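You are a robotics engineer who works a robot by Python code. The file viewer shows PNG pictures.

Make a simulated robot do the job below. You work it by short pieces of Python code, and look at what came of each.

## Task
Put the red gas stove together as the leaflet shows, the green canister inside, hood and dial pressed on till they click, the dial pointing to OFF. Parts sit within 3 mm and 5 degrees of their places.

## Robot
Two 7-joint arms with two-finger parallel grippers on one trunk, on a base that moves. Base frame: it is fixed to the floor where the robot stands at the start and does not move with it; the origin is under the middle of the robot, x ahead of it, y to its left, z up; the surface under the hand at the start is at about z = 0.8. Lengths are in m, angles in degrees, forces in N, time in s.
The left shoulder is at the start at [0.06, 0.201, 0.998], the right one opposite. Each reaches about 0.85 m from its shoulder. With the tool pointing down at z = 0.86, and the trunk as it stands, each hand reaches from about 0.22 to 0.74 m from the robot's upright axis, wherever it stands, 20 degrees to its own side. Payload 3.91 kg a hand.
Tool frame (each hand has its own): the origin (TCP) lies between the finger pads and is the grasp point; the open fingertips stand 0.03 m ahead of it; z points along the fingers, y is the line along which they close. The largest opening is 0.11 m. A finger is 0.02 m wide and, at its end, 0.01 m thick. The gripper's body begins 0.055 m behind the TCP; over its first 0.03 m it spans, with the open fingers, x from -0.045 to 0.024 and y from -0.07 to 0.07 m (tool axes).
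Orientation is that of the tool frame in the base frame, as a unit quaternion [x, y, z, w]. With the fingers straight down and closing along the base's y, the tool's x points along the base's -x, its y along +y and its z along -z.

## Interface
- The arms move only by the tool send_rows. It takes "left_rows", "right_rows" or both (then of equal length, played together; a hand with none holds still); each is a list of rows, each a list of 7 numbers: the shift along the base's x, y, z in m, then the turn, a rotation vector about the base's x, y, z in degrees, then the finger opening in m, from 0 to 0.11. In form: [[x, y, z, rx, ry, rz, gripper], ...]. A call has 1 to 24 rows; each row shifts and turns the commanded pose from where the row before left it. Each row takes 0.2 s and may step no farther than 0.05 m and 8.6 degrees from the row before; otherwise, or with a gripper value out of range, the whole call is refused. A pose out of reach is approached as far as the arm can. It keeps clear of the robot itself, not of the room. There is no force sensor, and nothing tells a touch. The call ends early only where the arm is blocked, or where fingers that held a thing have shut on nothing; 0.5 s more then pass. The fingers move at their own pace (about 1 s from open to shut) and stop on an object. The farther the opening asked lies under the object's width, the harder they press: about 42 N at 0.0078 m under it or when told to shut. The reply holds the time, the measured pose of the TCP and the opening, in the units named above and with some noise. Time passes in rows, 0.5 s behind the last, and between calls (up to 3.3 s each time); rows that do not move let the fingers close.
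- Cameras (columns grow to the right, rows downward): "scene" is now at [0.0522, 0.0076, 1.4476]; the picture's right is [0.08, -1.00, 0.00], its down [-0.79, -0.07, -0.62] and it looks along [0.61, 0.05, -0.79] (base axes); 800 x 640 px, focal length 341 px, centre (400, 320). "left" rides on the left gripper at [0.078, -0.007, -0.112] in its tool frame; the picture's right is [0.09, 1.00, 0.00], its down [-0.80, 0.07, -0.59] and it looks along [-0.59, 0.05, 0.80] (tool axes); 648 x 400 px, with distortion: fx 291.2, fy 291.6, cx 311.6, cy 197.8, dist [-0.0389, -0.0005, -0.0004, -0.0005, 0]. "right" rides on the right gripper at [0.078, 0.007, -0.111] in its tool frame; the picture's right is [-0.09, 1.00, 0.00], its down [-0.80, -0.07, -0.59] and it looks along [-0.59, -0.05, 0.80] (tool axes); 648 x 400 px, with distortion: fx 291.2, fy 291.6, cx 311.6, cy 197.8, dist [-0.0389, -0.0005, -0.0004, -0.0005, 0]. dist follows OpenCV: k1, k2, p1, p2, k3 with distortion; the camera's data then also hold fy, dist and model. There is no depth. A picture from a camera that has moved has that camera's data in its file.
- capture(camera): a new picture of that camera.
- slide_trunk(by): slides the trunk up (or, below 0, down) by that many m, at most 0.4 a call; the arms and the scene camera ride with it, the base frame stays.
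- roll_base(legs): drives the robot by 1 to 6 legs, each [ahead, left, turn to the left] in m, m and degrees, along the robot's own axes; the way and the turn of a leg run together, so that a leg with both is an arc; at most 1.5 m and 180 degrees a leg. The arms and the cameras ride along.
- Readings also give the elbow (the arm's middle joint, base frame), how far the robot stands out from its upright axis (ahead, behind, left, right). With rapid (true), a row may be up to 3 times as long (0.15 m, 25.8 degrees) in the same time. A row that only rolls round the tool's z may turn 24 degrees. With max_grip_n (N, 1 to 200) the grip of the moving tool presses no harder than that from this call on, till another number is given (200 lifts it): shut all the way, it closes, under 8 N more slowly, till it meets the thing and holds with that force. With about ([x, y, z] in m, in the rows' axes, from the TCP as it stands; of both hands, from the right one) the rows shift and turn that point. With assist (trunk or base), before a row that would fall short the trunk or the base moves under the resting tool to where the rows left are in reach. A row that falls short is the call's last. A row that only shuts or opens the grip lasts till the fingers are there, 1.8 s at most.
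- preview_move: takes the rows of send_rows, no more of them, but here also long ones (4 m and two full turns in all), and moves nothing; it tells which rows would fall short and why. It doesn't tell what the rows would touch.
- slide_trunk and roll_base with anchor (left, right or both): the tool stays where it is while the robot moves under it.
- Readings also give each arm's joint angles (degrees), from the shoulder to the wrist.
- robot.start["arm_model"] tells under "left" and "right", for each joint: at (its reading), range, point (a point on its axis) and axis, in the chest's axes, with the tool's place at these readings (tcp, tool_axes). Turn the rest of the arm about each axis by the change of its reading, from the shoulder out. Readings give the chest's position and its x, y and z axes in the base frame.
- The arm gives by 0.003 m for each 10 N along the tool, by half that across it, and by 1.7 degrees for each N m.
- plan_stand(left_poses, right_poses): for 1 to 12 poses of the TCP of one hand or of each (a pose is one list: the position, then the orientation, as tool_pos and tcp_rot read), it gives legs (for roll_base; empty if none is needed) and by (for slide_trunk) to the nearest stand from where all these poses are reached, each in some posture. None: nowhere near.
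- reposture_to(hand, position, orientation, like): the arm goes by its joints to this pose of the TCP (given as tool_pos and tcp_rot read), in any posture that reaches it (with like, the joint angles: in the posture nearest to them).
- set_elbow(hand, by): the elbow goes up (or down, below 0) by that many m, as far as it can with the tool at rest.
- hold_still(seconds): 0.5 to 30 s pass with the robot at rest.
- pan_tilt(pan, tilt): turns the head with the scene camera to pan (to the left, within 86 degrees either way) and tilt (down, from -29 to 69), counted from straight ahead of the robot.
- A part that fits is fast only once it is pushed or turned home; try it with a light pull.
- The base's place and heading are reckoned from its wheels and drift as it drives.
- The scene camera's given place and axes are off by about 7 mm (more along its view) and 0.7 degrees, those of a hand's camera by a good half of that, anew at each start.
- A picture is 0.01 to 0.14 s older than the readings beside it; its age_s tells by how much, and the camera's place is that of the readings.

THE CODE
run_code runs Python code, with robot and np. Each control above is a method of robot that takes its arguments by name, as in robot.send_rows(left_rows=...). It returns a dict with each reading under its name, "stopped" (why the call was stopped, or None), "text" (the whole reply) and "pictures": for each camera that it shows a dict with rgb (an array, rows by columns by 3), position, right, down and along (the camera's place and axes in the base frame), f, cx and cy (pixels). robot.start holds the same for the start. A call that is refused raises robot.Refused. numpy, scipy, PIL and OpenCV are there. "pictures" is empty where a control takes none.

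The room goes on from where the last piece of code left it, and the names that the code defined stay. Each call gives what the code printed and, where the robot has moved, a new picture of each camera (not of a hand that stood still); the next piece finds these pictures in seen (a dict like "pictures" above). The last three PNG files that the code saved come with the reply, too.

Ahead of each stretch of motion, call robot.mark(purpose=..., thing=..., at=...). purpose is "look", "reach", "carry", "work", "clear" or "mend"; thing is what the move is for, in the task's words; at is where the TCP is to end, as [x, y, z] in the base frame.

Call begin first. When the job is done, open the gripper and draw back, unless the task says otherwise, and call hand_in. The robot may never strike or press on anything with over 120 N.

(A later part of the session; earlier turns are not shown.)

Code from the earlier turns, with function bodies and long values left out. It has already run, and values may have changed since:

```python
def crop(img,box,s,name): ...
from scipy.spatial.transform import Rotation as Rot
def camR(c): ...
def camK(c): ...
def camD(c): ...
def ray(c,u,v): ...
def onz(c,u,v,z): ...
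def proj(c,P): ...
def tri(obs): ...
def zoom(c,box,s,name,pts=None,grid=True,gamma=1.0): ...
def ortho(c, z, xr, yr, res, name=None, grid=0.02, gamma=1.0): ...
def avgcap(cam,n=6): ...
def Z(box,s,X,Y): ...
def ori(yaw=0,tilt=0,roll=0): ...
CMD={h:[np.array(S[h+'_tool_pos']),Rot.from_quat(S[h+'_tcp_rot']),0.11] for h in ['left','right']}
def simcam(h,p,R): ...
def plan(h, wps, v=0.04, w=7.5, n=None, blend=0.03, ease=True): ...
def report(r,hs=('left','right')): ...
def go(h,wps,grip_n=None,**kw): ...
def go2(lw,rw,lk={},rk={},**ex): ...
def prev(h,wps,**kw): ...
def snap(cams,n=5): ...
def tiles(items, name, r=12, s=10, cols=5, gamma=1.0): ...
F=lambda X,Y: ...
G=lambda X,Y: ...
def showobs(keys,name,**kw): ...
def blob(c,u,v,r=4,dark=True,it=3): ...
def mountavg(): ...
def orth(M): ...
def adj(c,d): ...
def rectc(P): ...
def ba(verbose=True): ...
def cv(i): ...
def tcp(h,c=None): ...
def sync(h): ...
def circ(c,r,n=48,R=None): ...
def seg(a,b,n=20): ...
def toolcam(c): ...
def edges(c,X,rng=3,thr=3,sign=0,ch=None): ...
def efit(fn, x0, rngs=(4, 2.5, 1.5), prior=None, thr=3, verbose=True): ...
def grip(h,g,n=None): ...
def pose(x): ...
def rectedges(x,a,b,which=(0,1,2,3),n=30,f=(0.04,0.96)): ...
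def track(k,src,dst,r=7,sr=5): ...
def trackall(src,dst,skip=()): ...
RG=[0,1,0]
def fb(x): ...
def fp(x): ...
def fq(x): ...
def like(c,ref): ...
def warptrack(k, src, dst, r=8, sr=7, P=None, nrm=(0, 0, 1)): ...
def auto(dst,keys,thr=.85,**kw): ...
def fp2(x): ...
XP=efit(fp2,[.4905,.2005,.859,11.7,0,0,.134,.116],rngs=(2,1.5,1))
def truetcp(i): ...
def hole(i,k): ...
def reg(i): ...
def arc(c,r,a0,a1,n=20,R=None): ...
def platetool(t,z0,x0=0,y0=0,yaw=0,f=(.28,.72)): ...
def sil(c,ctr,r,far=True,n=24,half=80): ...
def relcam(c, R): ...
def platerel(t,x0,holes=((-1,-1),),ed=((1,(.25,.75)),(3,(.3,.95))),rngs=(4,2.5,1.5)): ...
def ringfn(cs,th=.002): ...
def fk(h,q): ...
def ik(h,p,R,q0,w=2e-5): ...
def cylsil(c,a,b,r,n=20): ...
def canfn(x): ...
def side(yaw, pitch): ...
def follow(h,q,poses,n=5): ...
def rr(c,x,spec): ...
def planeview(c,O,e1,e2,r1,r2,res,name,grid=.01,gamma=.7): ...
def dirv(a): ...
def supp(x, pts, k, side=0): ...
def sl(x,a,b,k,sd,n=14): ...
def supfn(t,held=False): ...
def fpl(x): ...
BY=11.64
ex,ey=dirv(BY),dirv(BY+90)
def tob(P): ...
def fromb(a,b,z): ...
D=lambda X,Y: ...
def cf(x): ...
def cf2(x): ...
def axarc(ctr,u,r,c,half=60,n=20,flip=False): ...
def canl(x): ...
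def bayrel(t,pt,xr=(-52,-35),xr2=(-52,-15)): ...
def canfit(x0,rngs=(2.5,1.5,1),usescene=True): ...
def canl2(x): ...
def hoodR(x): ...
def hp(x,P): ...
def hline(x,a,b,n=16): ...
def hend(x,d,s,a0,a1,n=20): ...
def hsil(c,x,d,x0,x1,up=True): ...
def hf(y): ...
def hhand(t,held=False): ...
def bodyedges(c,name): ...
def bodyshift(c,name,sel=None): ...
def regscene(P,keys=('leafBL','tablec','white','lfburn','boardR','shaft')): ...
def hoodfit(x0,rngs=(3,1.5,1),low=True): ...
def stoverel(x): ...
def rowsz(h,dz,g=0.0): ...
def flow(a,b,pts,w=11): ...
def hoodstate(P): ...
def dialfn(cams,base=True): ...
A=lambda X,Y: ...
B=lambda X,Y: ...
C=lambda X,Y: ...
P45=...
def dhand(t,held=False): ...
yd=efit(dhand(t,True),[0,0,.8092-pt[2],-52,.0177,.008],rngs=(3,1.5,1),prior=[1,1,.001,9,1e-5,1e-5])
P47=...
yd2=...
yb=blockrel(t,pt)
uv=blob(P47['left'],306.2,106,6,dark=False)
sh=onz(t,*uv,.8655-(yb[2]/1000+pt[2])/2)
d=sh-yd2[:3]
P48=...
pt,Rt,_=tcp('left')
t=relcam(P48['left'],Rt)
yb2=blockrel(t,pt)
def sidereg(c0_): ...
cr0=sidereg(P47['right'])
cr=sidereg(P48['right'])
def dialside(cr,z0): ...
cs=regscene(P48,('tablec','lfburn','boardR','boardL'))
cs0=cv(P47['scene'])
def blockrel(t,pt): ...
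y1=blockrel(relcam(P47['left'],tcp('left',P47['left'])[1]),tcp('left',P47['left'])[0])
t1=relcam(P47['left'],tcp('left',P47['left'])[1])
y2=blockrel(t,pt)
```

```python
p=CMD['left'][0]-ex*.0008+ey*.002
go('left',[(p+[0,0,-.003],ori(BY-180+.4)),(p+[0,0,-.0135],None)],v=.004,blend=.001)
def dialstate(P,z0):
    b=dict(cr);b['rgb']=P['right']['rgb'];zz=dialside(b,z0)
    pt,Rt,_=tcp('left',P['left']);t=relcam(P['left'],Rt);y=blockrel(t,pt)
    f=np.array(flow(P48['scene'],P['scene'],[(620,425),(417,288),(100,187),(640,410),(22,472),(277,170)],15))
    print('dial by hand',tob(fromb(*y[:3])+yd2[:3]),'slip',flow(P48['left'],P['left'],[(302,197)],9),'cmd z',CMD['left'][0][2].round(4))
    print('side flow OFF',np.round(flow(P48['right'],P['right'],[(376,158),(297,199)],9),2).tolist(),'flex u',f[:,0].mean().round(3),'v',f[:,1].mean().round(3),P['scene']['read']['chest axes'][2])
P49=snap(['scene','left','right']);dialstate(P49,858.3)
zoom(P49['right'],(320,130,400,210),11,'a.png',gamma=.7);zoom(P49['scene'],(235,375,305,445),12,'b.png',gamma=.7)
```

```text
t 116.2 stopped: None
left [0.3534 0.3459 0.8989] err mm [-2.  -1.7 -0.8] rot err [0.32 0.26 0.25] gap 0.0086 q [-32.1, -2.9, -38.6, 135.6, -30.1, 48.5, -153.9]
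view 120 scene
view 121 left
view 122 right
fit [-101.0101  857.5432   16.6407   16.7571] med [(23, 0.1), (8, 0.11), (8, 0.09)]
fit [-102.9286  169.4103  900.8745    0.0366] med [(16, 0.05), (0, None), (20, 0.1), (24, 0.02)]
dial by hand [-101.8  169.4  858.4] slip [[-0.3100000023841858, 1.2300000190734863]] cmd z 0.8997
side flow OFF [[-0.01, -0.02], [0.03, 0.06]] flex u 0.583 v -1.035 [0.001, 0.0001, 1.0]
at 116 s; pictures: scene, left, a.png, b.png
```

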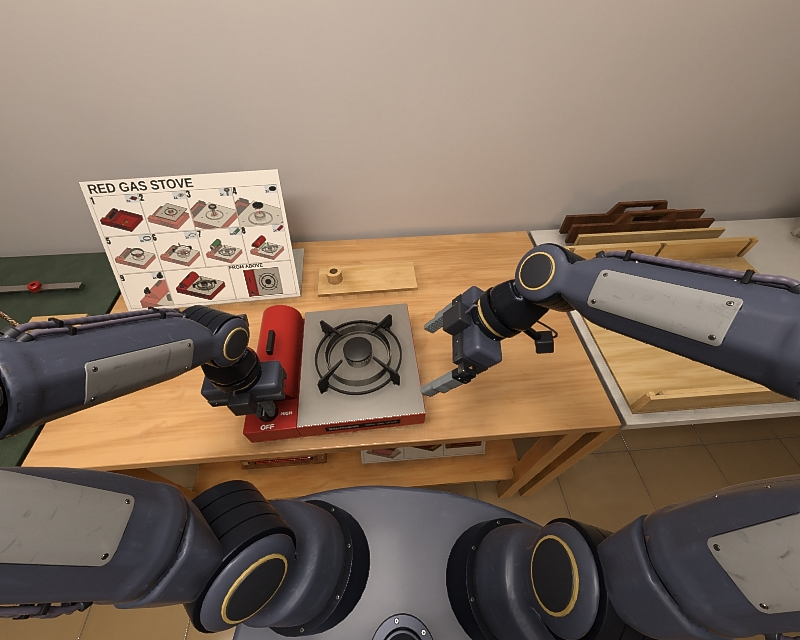

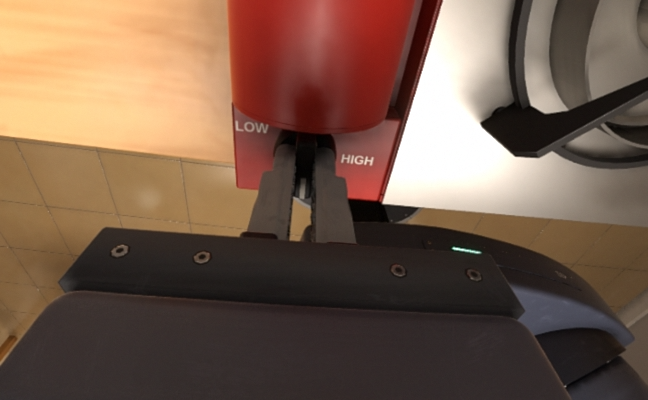

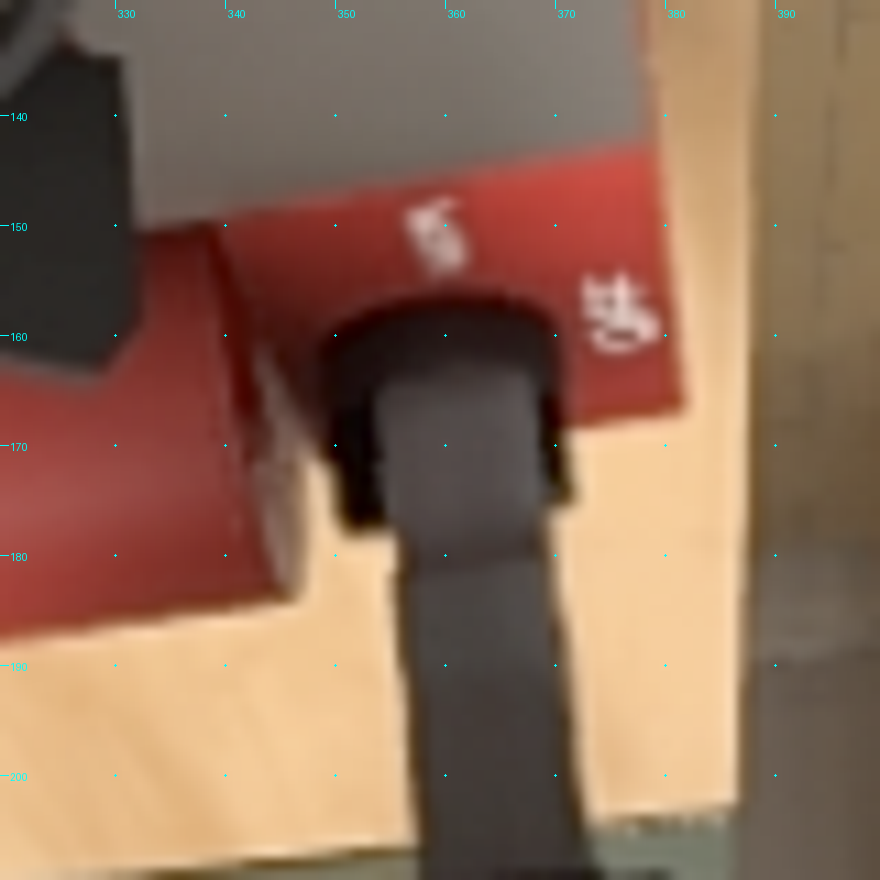

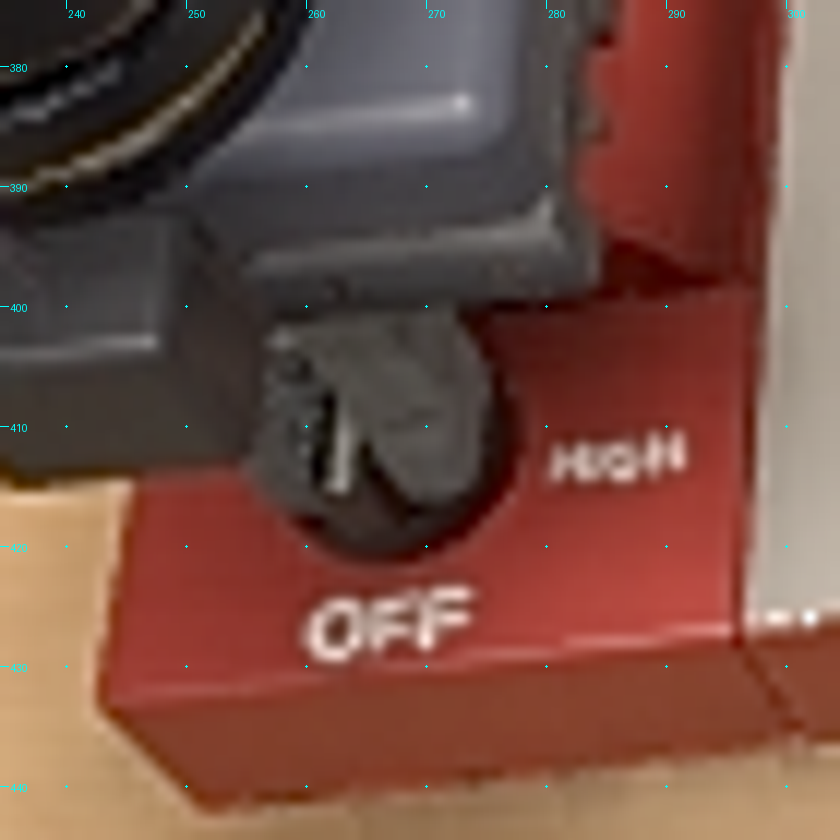

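```python
FS=[(620,425),(417,288),(100,187),(277,170),(268,281),(334,271)]
def dialstate(P):
    pt,Rt,_=tcp('left',P['left']);t=relcam(P['left'],Rt)
    f=np.array(flow(P49['scene'],P['scene'],FS,15))
    g=np.array(flow(P49['right'],P['right'],[(351.5,177),(371,174.5),(376,158),(297,199),(346,183.5)],7))
    k=np.array(flow(P49['left'],P['left'],[(357,160),(252,127),(483,122),(521,156)],17))
    col=P['left']['rgb'][170:186,301:305].astype(float).mean((1,2));d=np.clip(np.diff(col),0,None)**2
    print('cmd',CMD['left'][0][2].round(4),'z',P['left']['read']['left_tool_pos'][2],'| flex',np.median(f,0).round(2),P['scene']['read']['chest axes'][2],'| stripe v',(170.5+(d*np.arange(15)).sum()/d.sum()).round(2))
    print('   side: fin,fin,OFF,handle,hood',g.round(2).tolist(),'\n   hand',k.round(2).tolist())
dialstate(P48);dialstate(P49)
robot.mark(purpose='work',thing='dial',at=[0.355,0.347,0.897])
rowsz('left',[-.003,-.004,-.0035,-.002,0])
P50=snap(['scene','left','right']);dialstate(P50)
zoom(P50['right'],(320,130,400,210),11,'a.png',gamma=.7)
```

```text
cmd 0.8997 z 0.914 | flex [0.01 0.  ] [0.001, 0.0002, 1.0] | stripe v 179.8
   side: fin,fin,OFF,handle,hood [[0.26, 7.81], [0.57, 7.49], [0.05, 0.02], [-0.03, -0.07], [-0.02, -0.05]] 
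   hand [[-6.46, -11.1], [-0.5, -8.58], [-15.07, -10.86], [-20.15, -15.65]]
cmd 0.8997 z 0.8989 | flex [0. 0.] [0.001, 0.0001, 1.0] | stripe v 179.67
   side: fin,fin,OFF,handle,hood [[0.0, 0.0], [0.0, 0.0], [0.0, 0.0], [0.0, 0.0], [0.0, 0.0]] 
   hand [[0.0, 0.0], [0.0, 0.0], [0.0, 0.0], [0.0, 0.0]]
t 117.3 stopped: None
left [0.355  0.3449 0.8979] err mm [-0.4 -2.7 10.7] rot err [-0.01  0.11  0.25] gap 0.0086 q [-31.5, -2.1, -39.1, 135.3, -29.1, 47.7, -155.4]
view 123 scene
view 124 left
view 125 right
cmd 0.8872 z 0.8979 | flex [-0.18  0.19] [-0.0004, -0.0012, 1.0] | stripe v 179.36
   side: fin,fin,OFF,handle,hood [[-0.98, -0.65], [-1.2, -1.04], [-0.59, 0.25], [-0.86, -0.06], [-0.8, 0.03]] 
   hand [[-0.37, 0.74], [-1.05, 0.99], [-0.19, 0.56], [0.32, 1.08]]
at 117 s; pictures: scene, a.png
```

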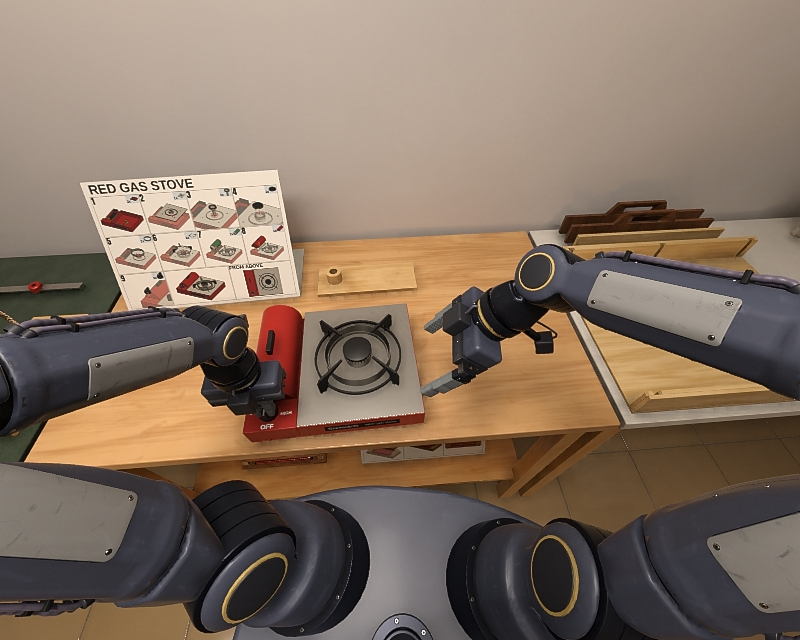

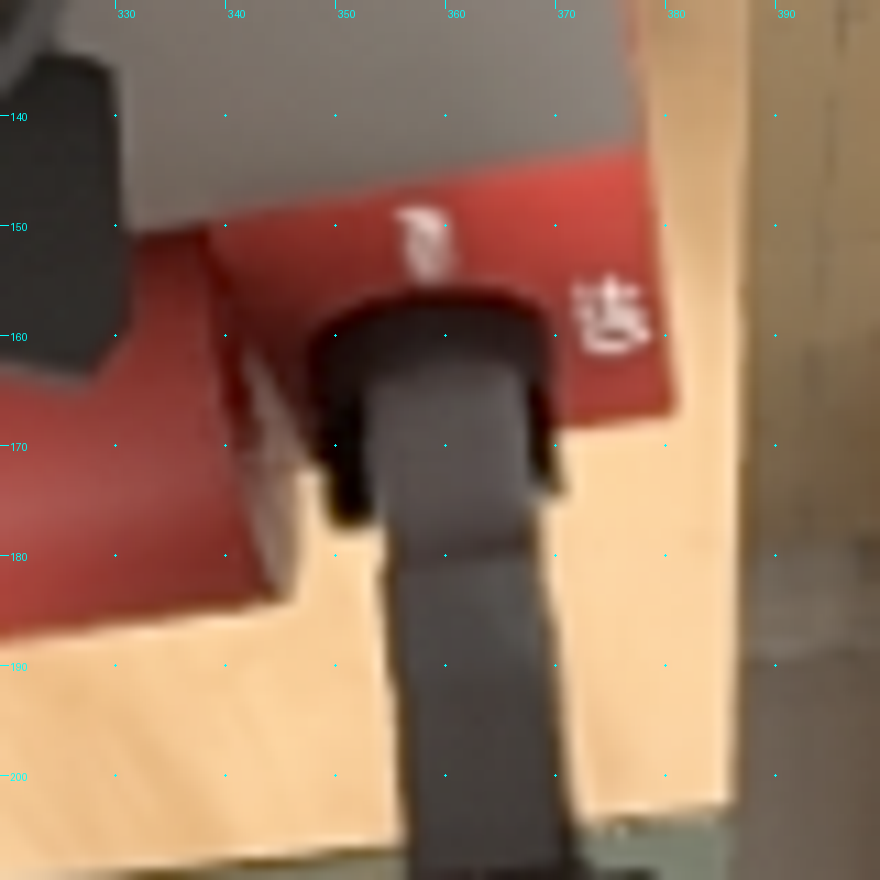

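```python
rowsz('left',[.003,.003,.0025,.0015,.001])
P51=snap(['scene','left','right']);dialstate(P51)
```

```text
t 118.5 stopped: None
left [0.355  0.345  0.8979] err mm [-0.4 -2.6 -0.3] rot err [-0.14  0.22  0.25] gap 0.0086 q [-31.6, -2.7, -38.7, 135.5, -29.4, 48.2, -154.9]
view 126 scene
view 127 left
view 128 right
cmd 0.8982 z 0.8979 | flex [-0.25 -0.05] [0.0011, -0.0002, 1.0] | stripe v 179.36
   side: fin,fin,OFF,handle,hood [[-0.09, -0.84], [-0.14, -0.9], [0.05, -0.07], [0.1, -0.16], [0.01, -0.09]] 
   hand [[-0.36, 0.71], [-1.04, 1.01], [-0.27, 0.48], [0.43, 1.06]]
at 118 s; pictures: scene
```

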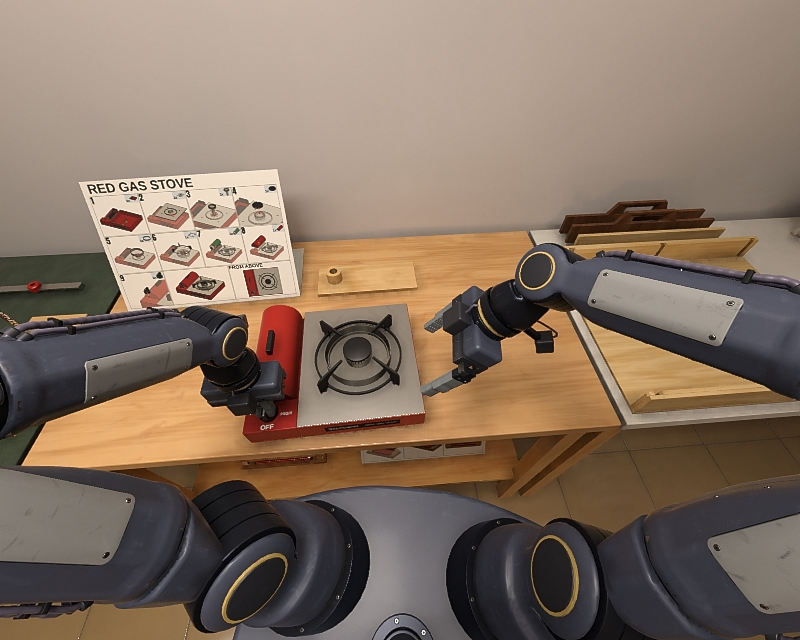

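```python
rowsz('left',[.0015])
P52=snap(['scene','left','right']);dialstate(P52)
```

```text
t 119.0 stopped: None
left [0.355  0.3449 0.8979] err mm [-0.4 -2.7 -1.8] rot err [-0.02  0.23  0.25] gap 0.0086 q [-31.7, -2.8, -38.6, 135.6, -29.5, 48.2, -154.7]
view 129 scene
view 130 left
view 131 right
cmd 0.8997 z 0.8979 | flex [-0.15 -0.02] [0.0013, 0.0001, 1.0] | stripe v 179.35
   side: fin,fin,OFF,handle,hood [[0.12, -0.85], [0.07, -1.28], [0.19, -0.16], [0.23, -0.16], [0.22, -0.1]] 
   hand [[-0.38, 0.75], [-1.02, 0.96], [-0.2, 0.6], [0.41, 1.26]]
at 119 s; pictures: scene
```

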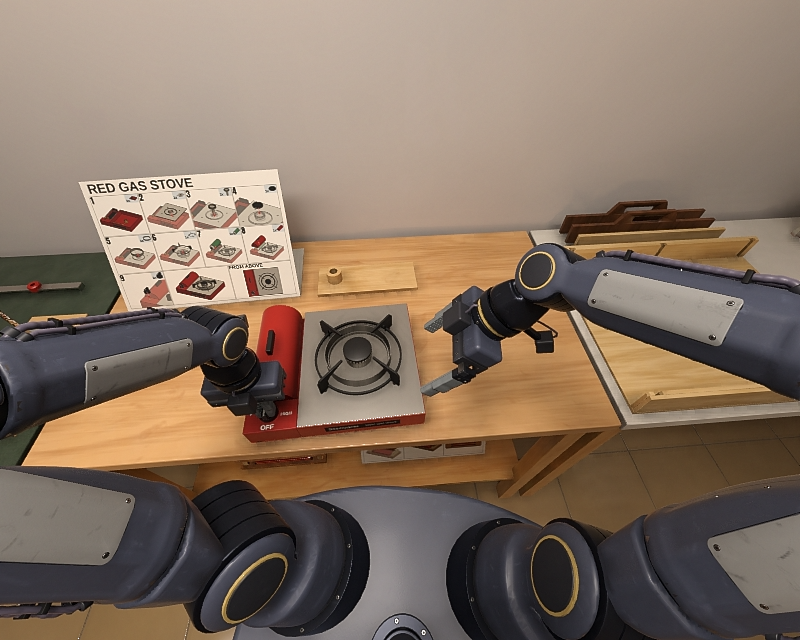

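```python
rowsz('left',[-.002])
robot.mark(purpose='clear',thing='dial',at=[0.38,0.47,1.06])
grip('left',0.045)
P53=snap(['scene','left','right']);dialstate(P53)
def fintop(P):
    b=dict(cr);b['rgb']=P['right']['rgb'];o=[]
    for X in(seg(fromb(-89.5,173,882),fromb(-86.5,173,882),4),seg(fromb(10,173,905),fromb(48,173,905),12),seg(fromb(-132,212.4,856),fromb(-124,212.4,856),6)):
        q,n,ok=edges(b,X,3,2,0,[0,1,0]);o.append(np.mean((q-proj(b,X))[ok,1]))
    return np.round(o,2)
for P in(P45,P49,P50,P51,P52,P53):print(fintop(P))
zoom(P53['right'],(320,130,400,210),11,'a.png',gamma=.7);zoom(P53['left'],(210,80,410,230),6.5,'b.png',gamma=.6)
```

```text
t 119.4 stopped: None
left [0.355  0.3449 0.8979] err mm [-0.4 -2.7  0.2] rot err [-0.01  0.11  0.25] gap 0.0086 q [-31.6, -2.6, -38.7, 135.6, -29.5, 48.0, -154.7]
t 120.3 stopped: None
left [0.3537 0.3473 0.8977] err mm [-1.7 -0.3  0. ] rot err [-0.02  0.23  0.25] gap 0.0446 q [-31.5, -2.6, -38.8, 135.5, -29.5, 48.0, -155.0]
view 132 scene
view 133 left
view 134 right
cmd 0.8977 z 0.8977 | flex [ 0.08 -0.02] [0.001, 0.0003, 1.0] | stripe v 178.07
   side: fin,fin,OFF,handle,hood [[-0.36, -0.46], [-0.17, -0.47], [-0.12, -0.03], [-0.06, -0.17], [-0.15, -0.1]] 
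   hand [[40.13, 6.1], [1.2, 1.16], [3.0, 1.11], [3.99, 1.84]]
[ 0.92  0.83 -0.23]
[ 0.87  0.8  -0.3 ]
[ 0.27  0.77 -0.21]
[ 0.07  0.78 -0.31]
[ 0.02  0.77 -0.33]
[ 0.05  0.78 -0.31]
at 120 s; pictures: scene, left, a.png, b.png
```

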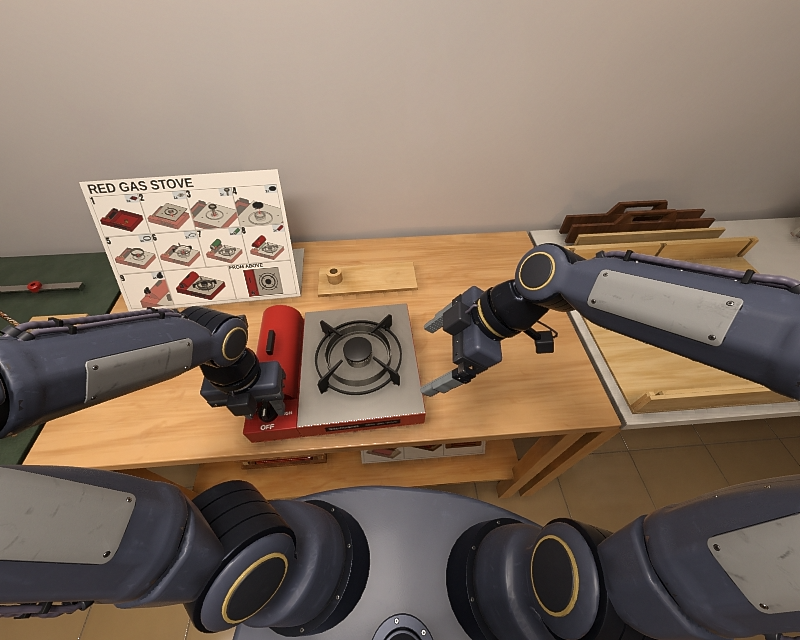

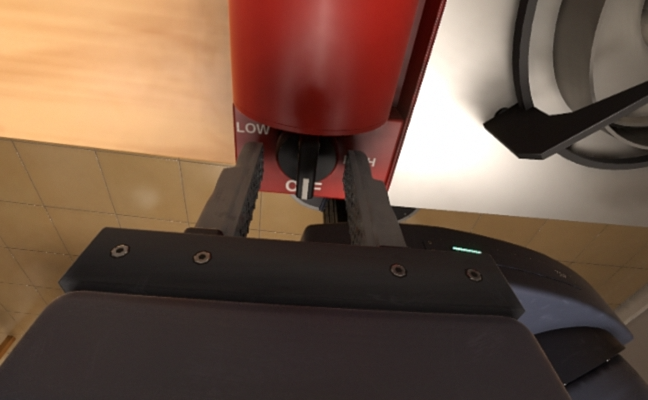

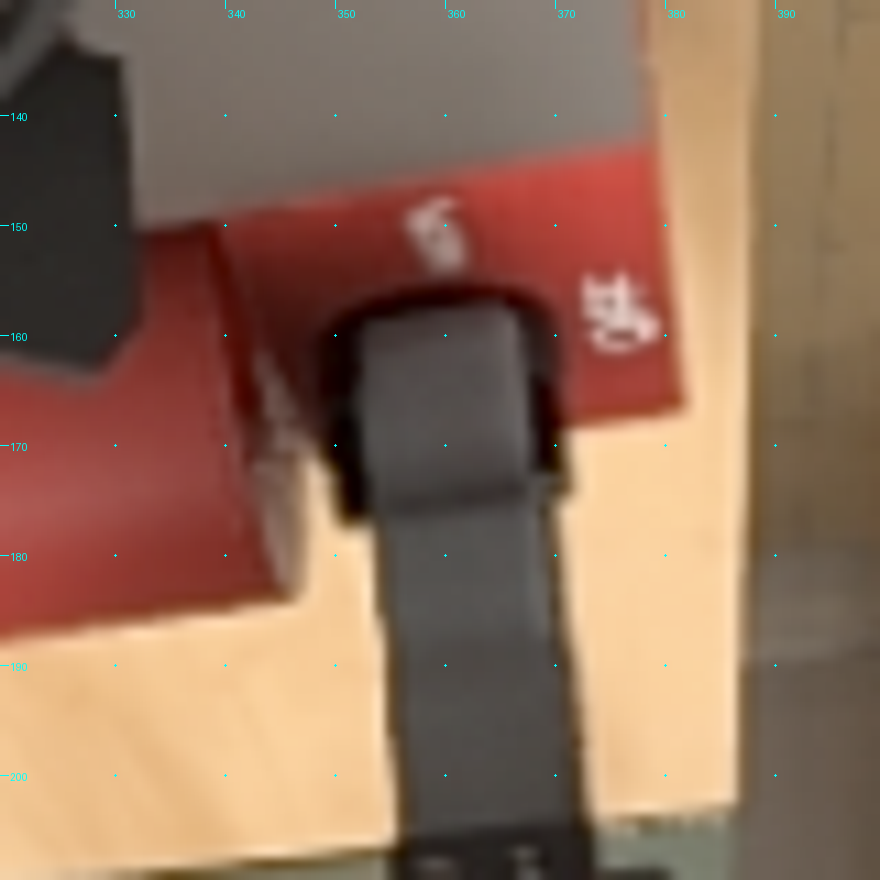

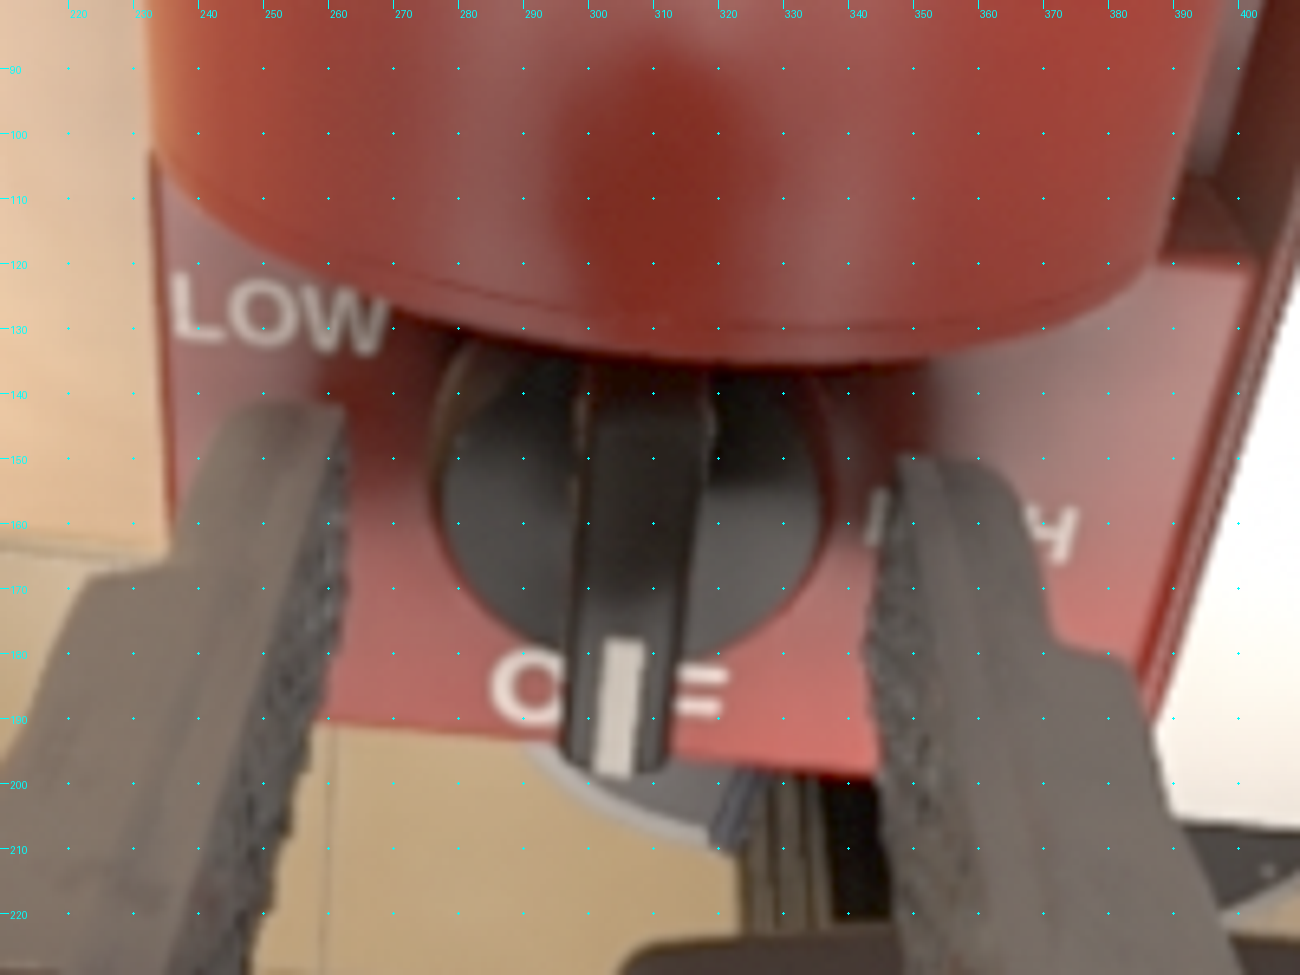

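```python
robot.mark(purpose='clear', thing='dial', at=[0.38,0.47,1.06])
r=go('left',[(CMD['left'][0]+np.array([0,0,.08]),None),((0.38,0.47,1.06),None,0.11)])
P=snap(['scene','right','left'])
print(fintop(P))
```

```text
t 122.5 stopped: None
left [0.3794 0.469  1.06  ] err mm [-0.6 -1.   0. ] rot err [0.2  0.25 0.13] gap 0.1097 q [-39.6, -16.2, -46.3, 102.9, -31.9, 87.0, -172.4]
view 135 scene
view 136 right
view 137 left
[ 0.22  0.73 -0.31]
at 122 s; pictures: scene, left
```

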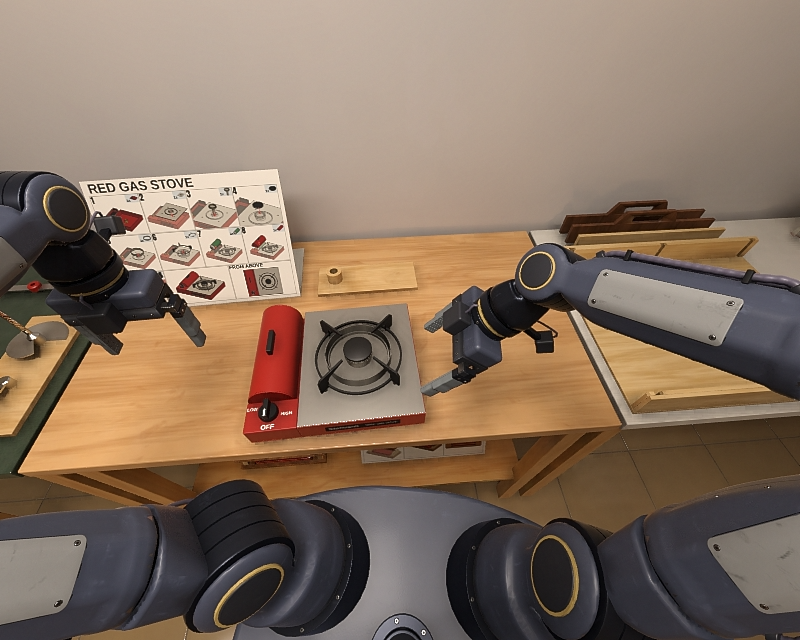

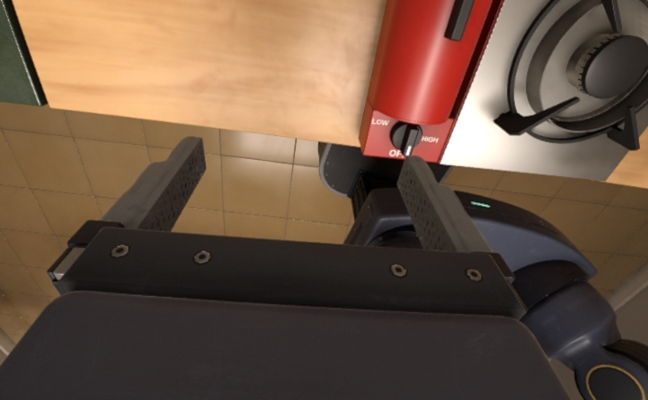

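```python
from PIL import Image
im=Image.fromarray(P['scene']['rgb']).crop((220,280,450,460)).resize((1150,900),Image.LANCZOS); im.save('a.png')
im=Image.fromarray(P['right']['rgb']).resize((1296,800),Image.LANCZOS); im.save('b.png')
im=Image.fromarray(P['left']['rgb']).crop((340,0,648,190)).resize((1232,760),Image.LANCZOS); im.save('c.png')
```

```text
at 122 s; pictures: a.png, b.png, c.png
```

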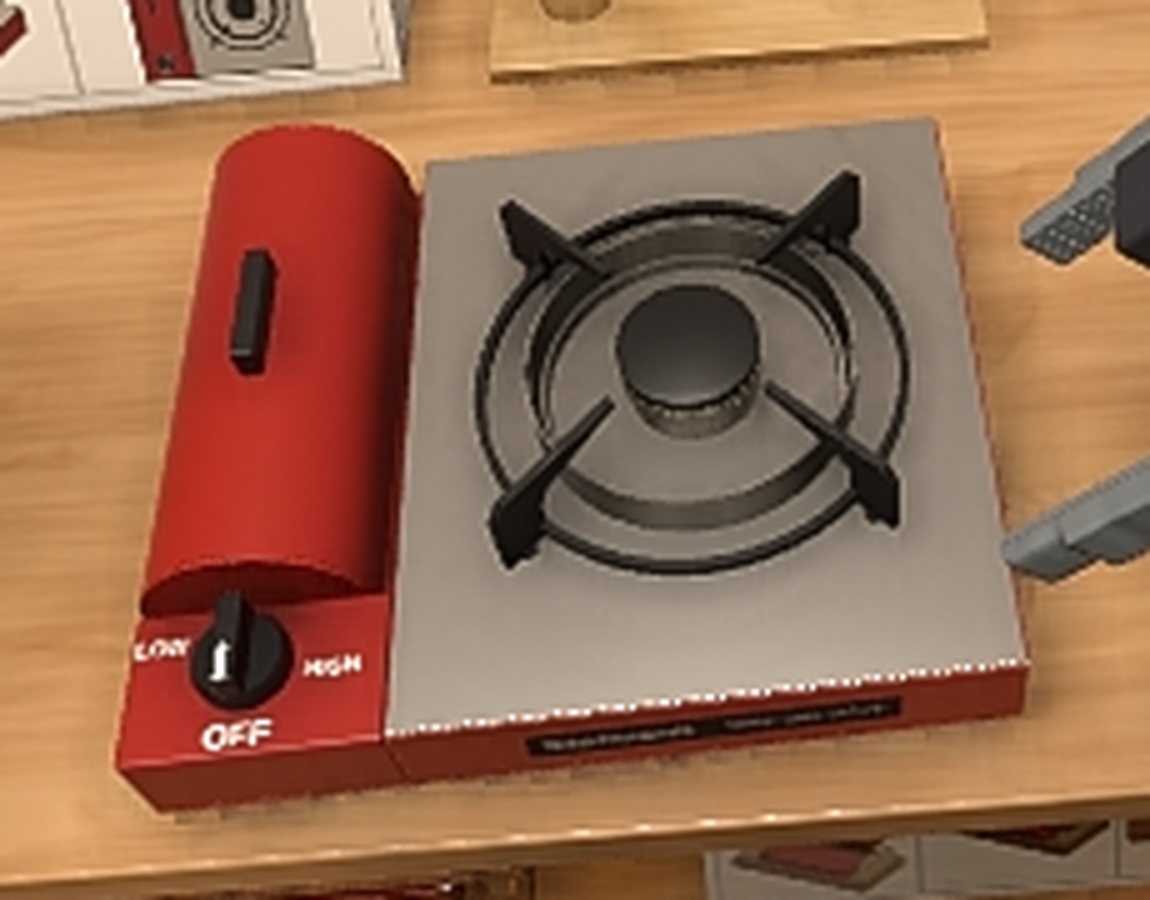

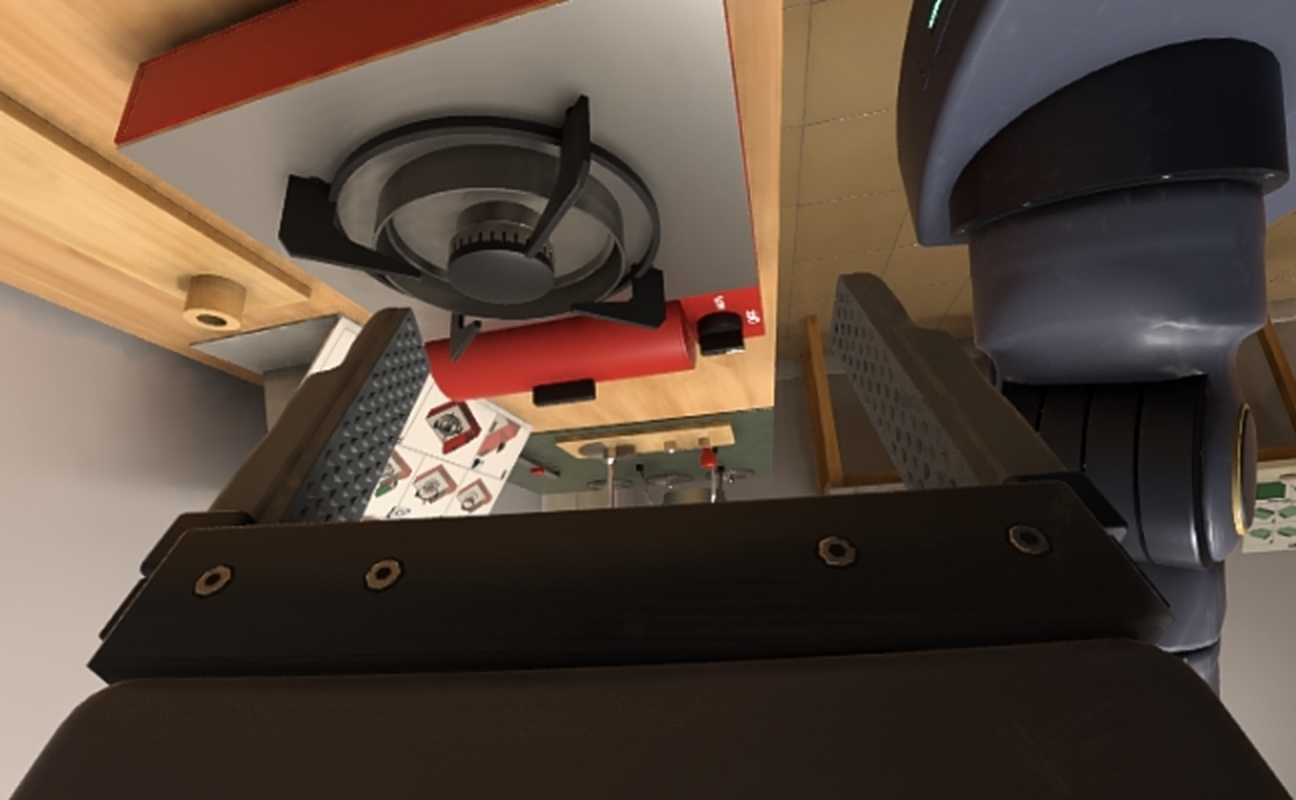

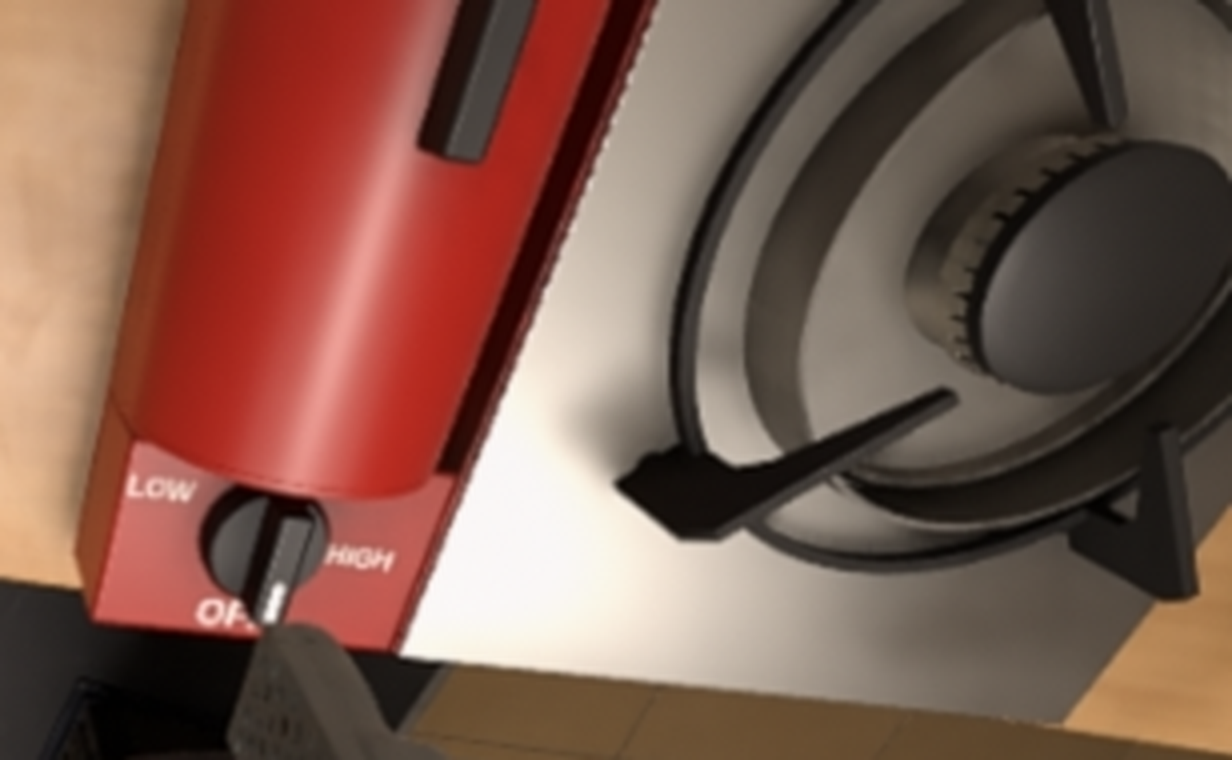

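Request:
hand_in()

```text
Handed in.
```

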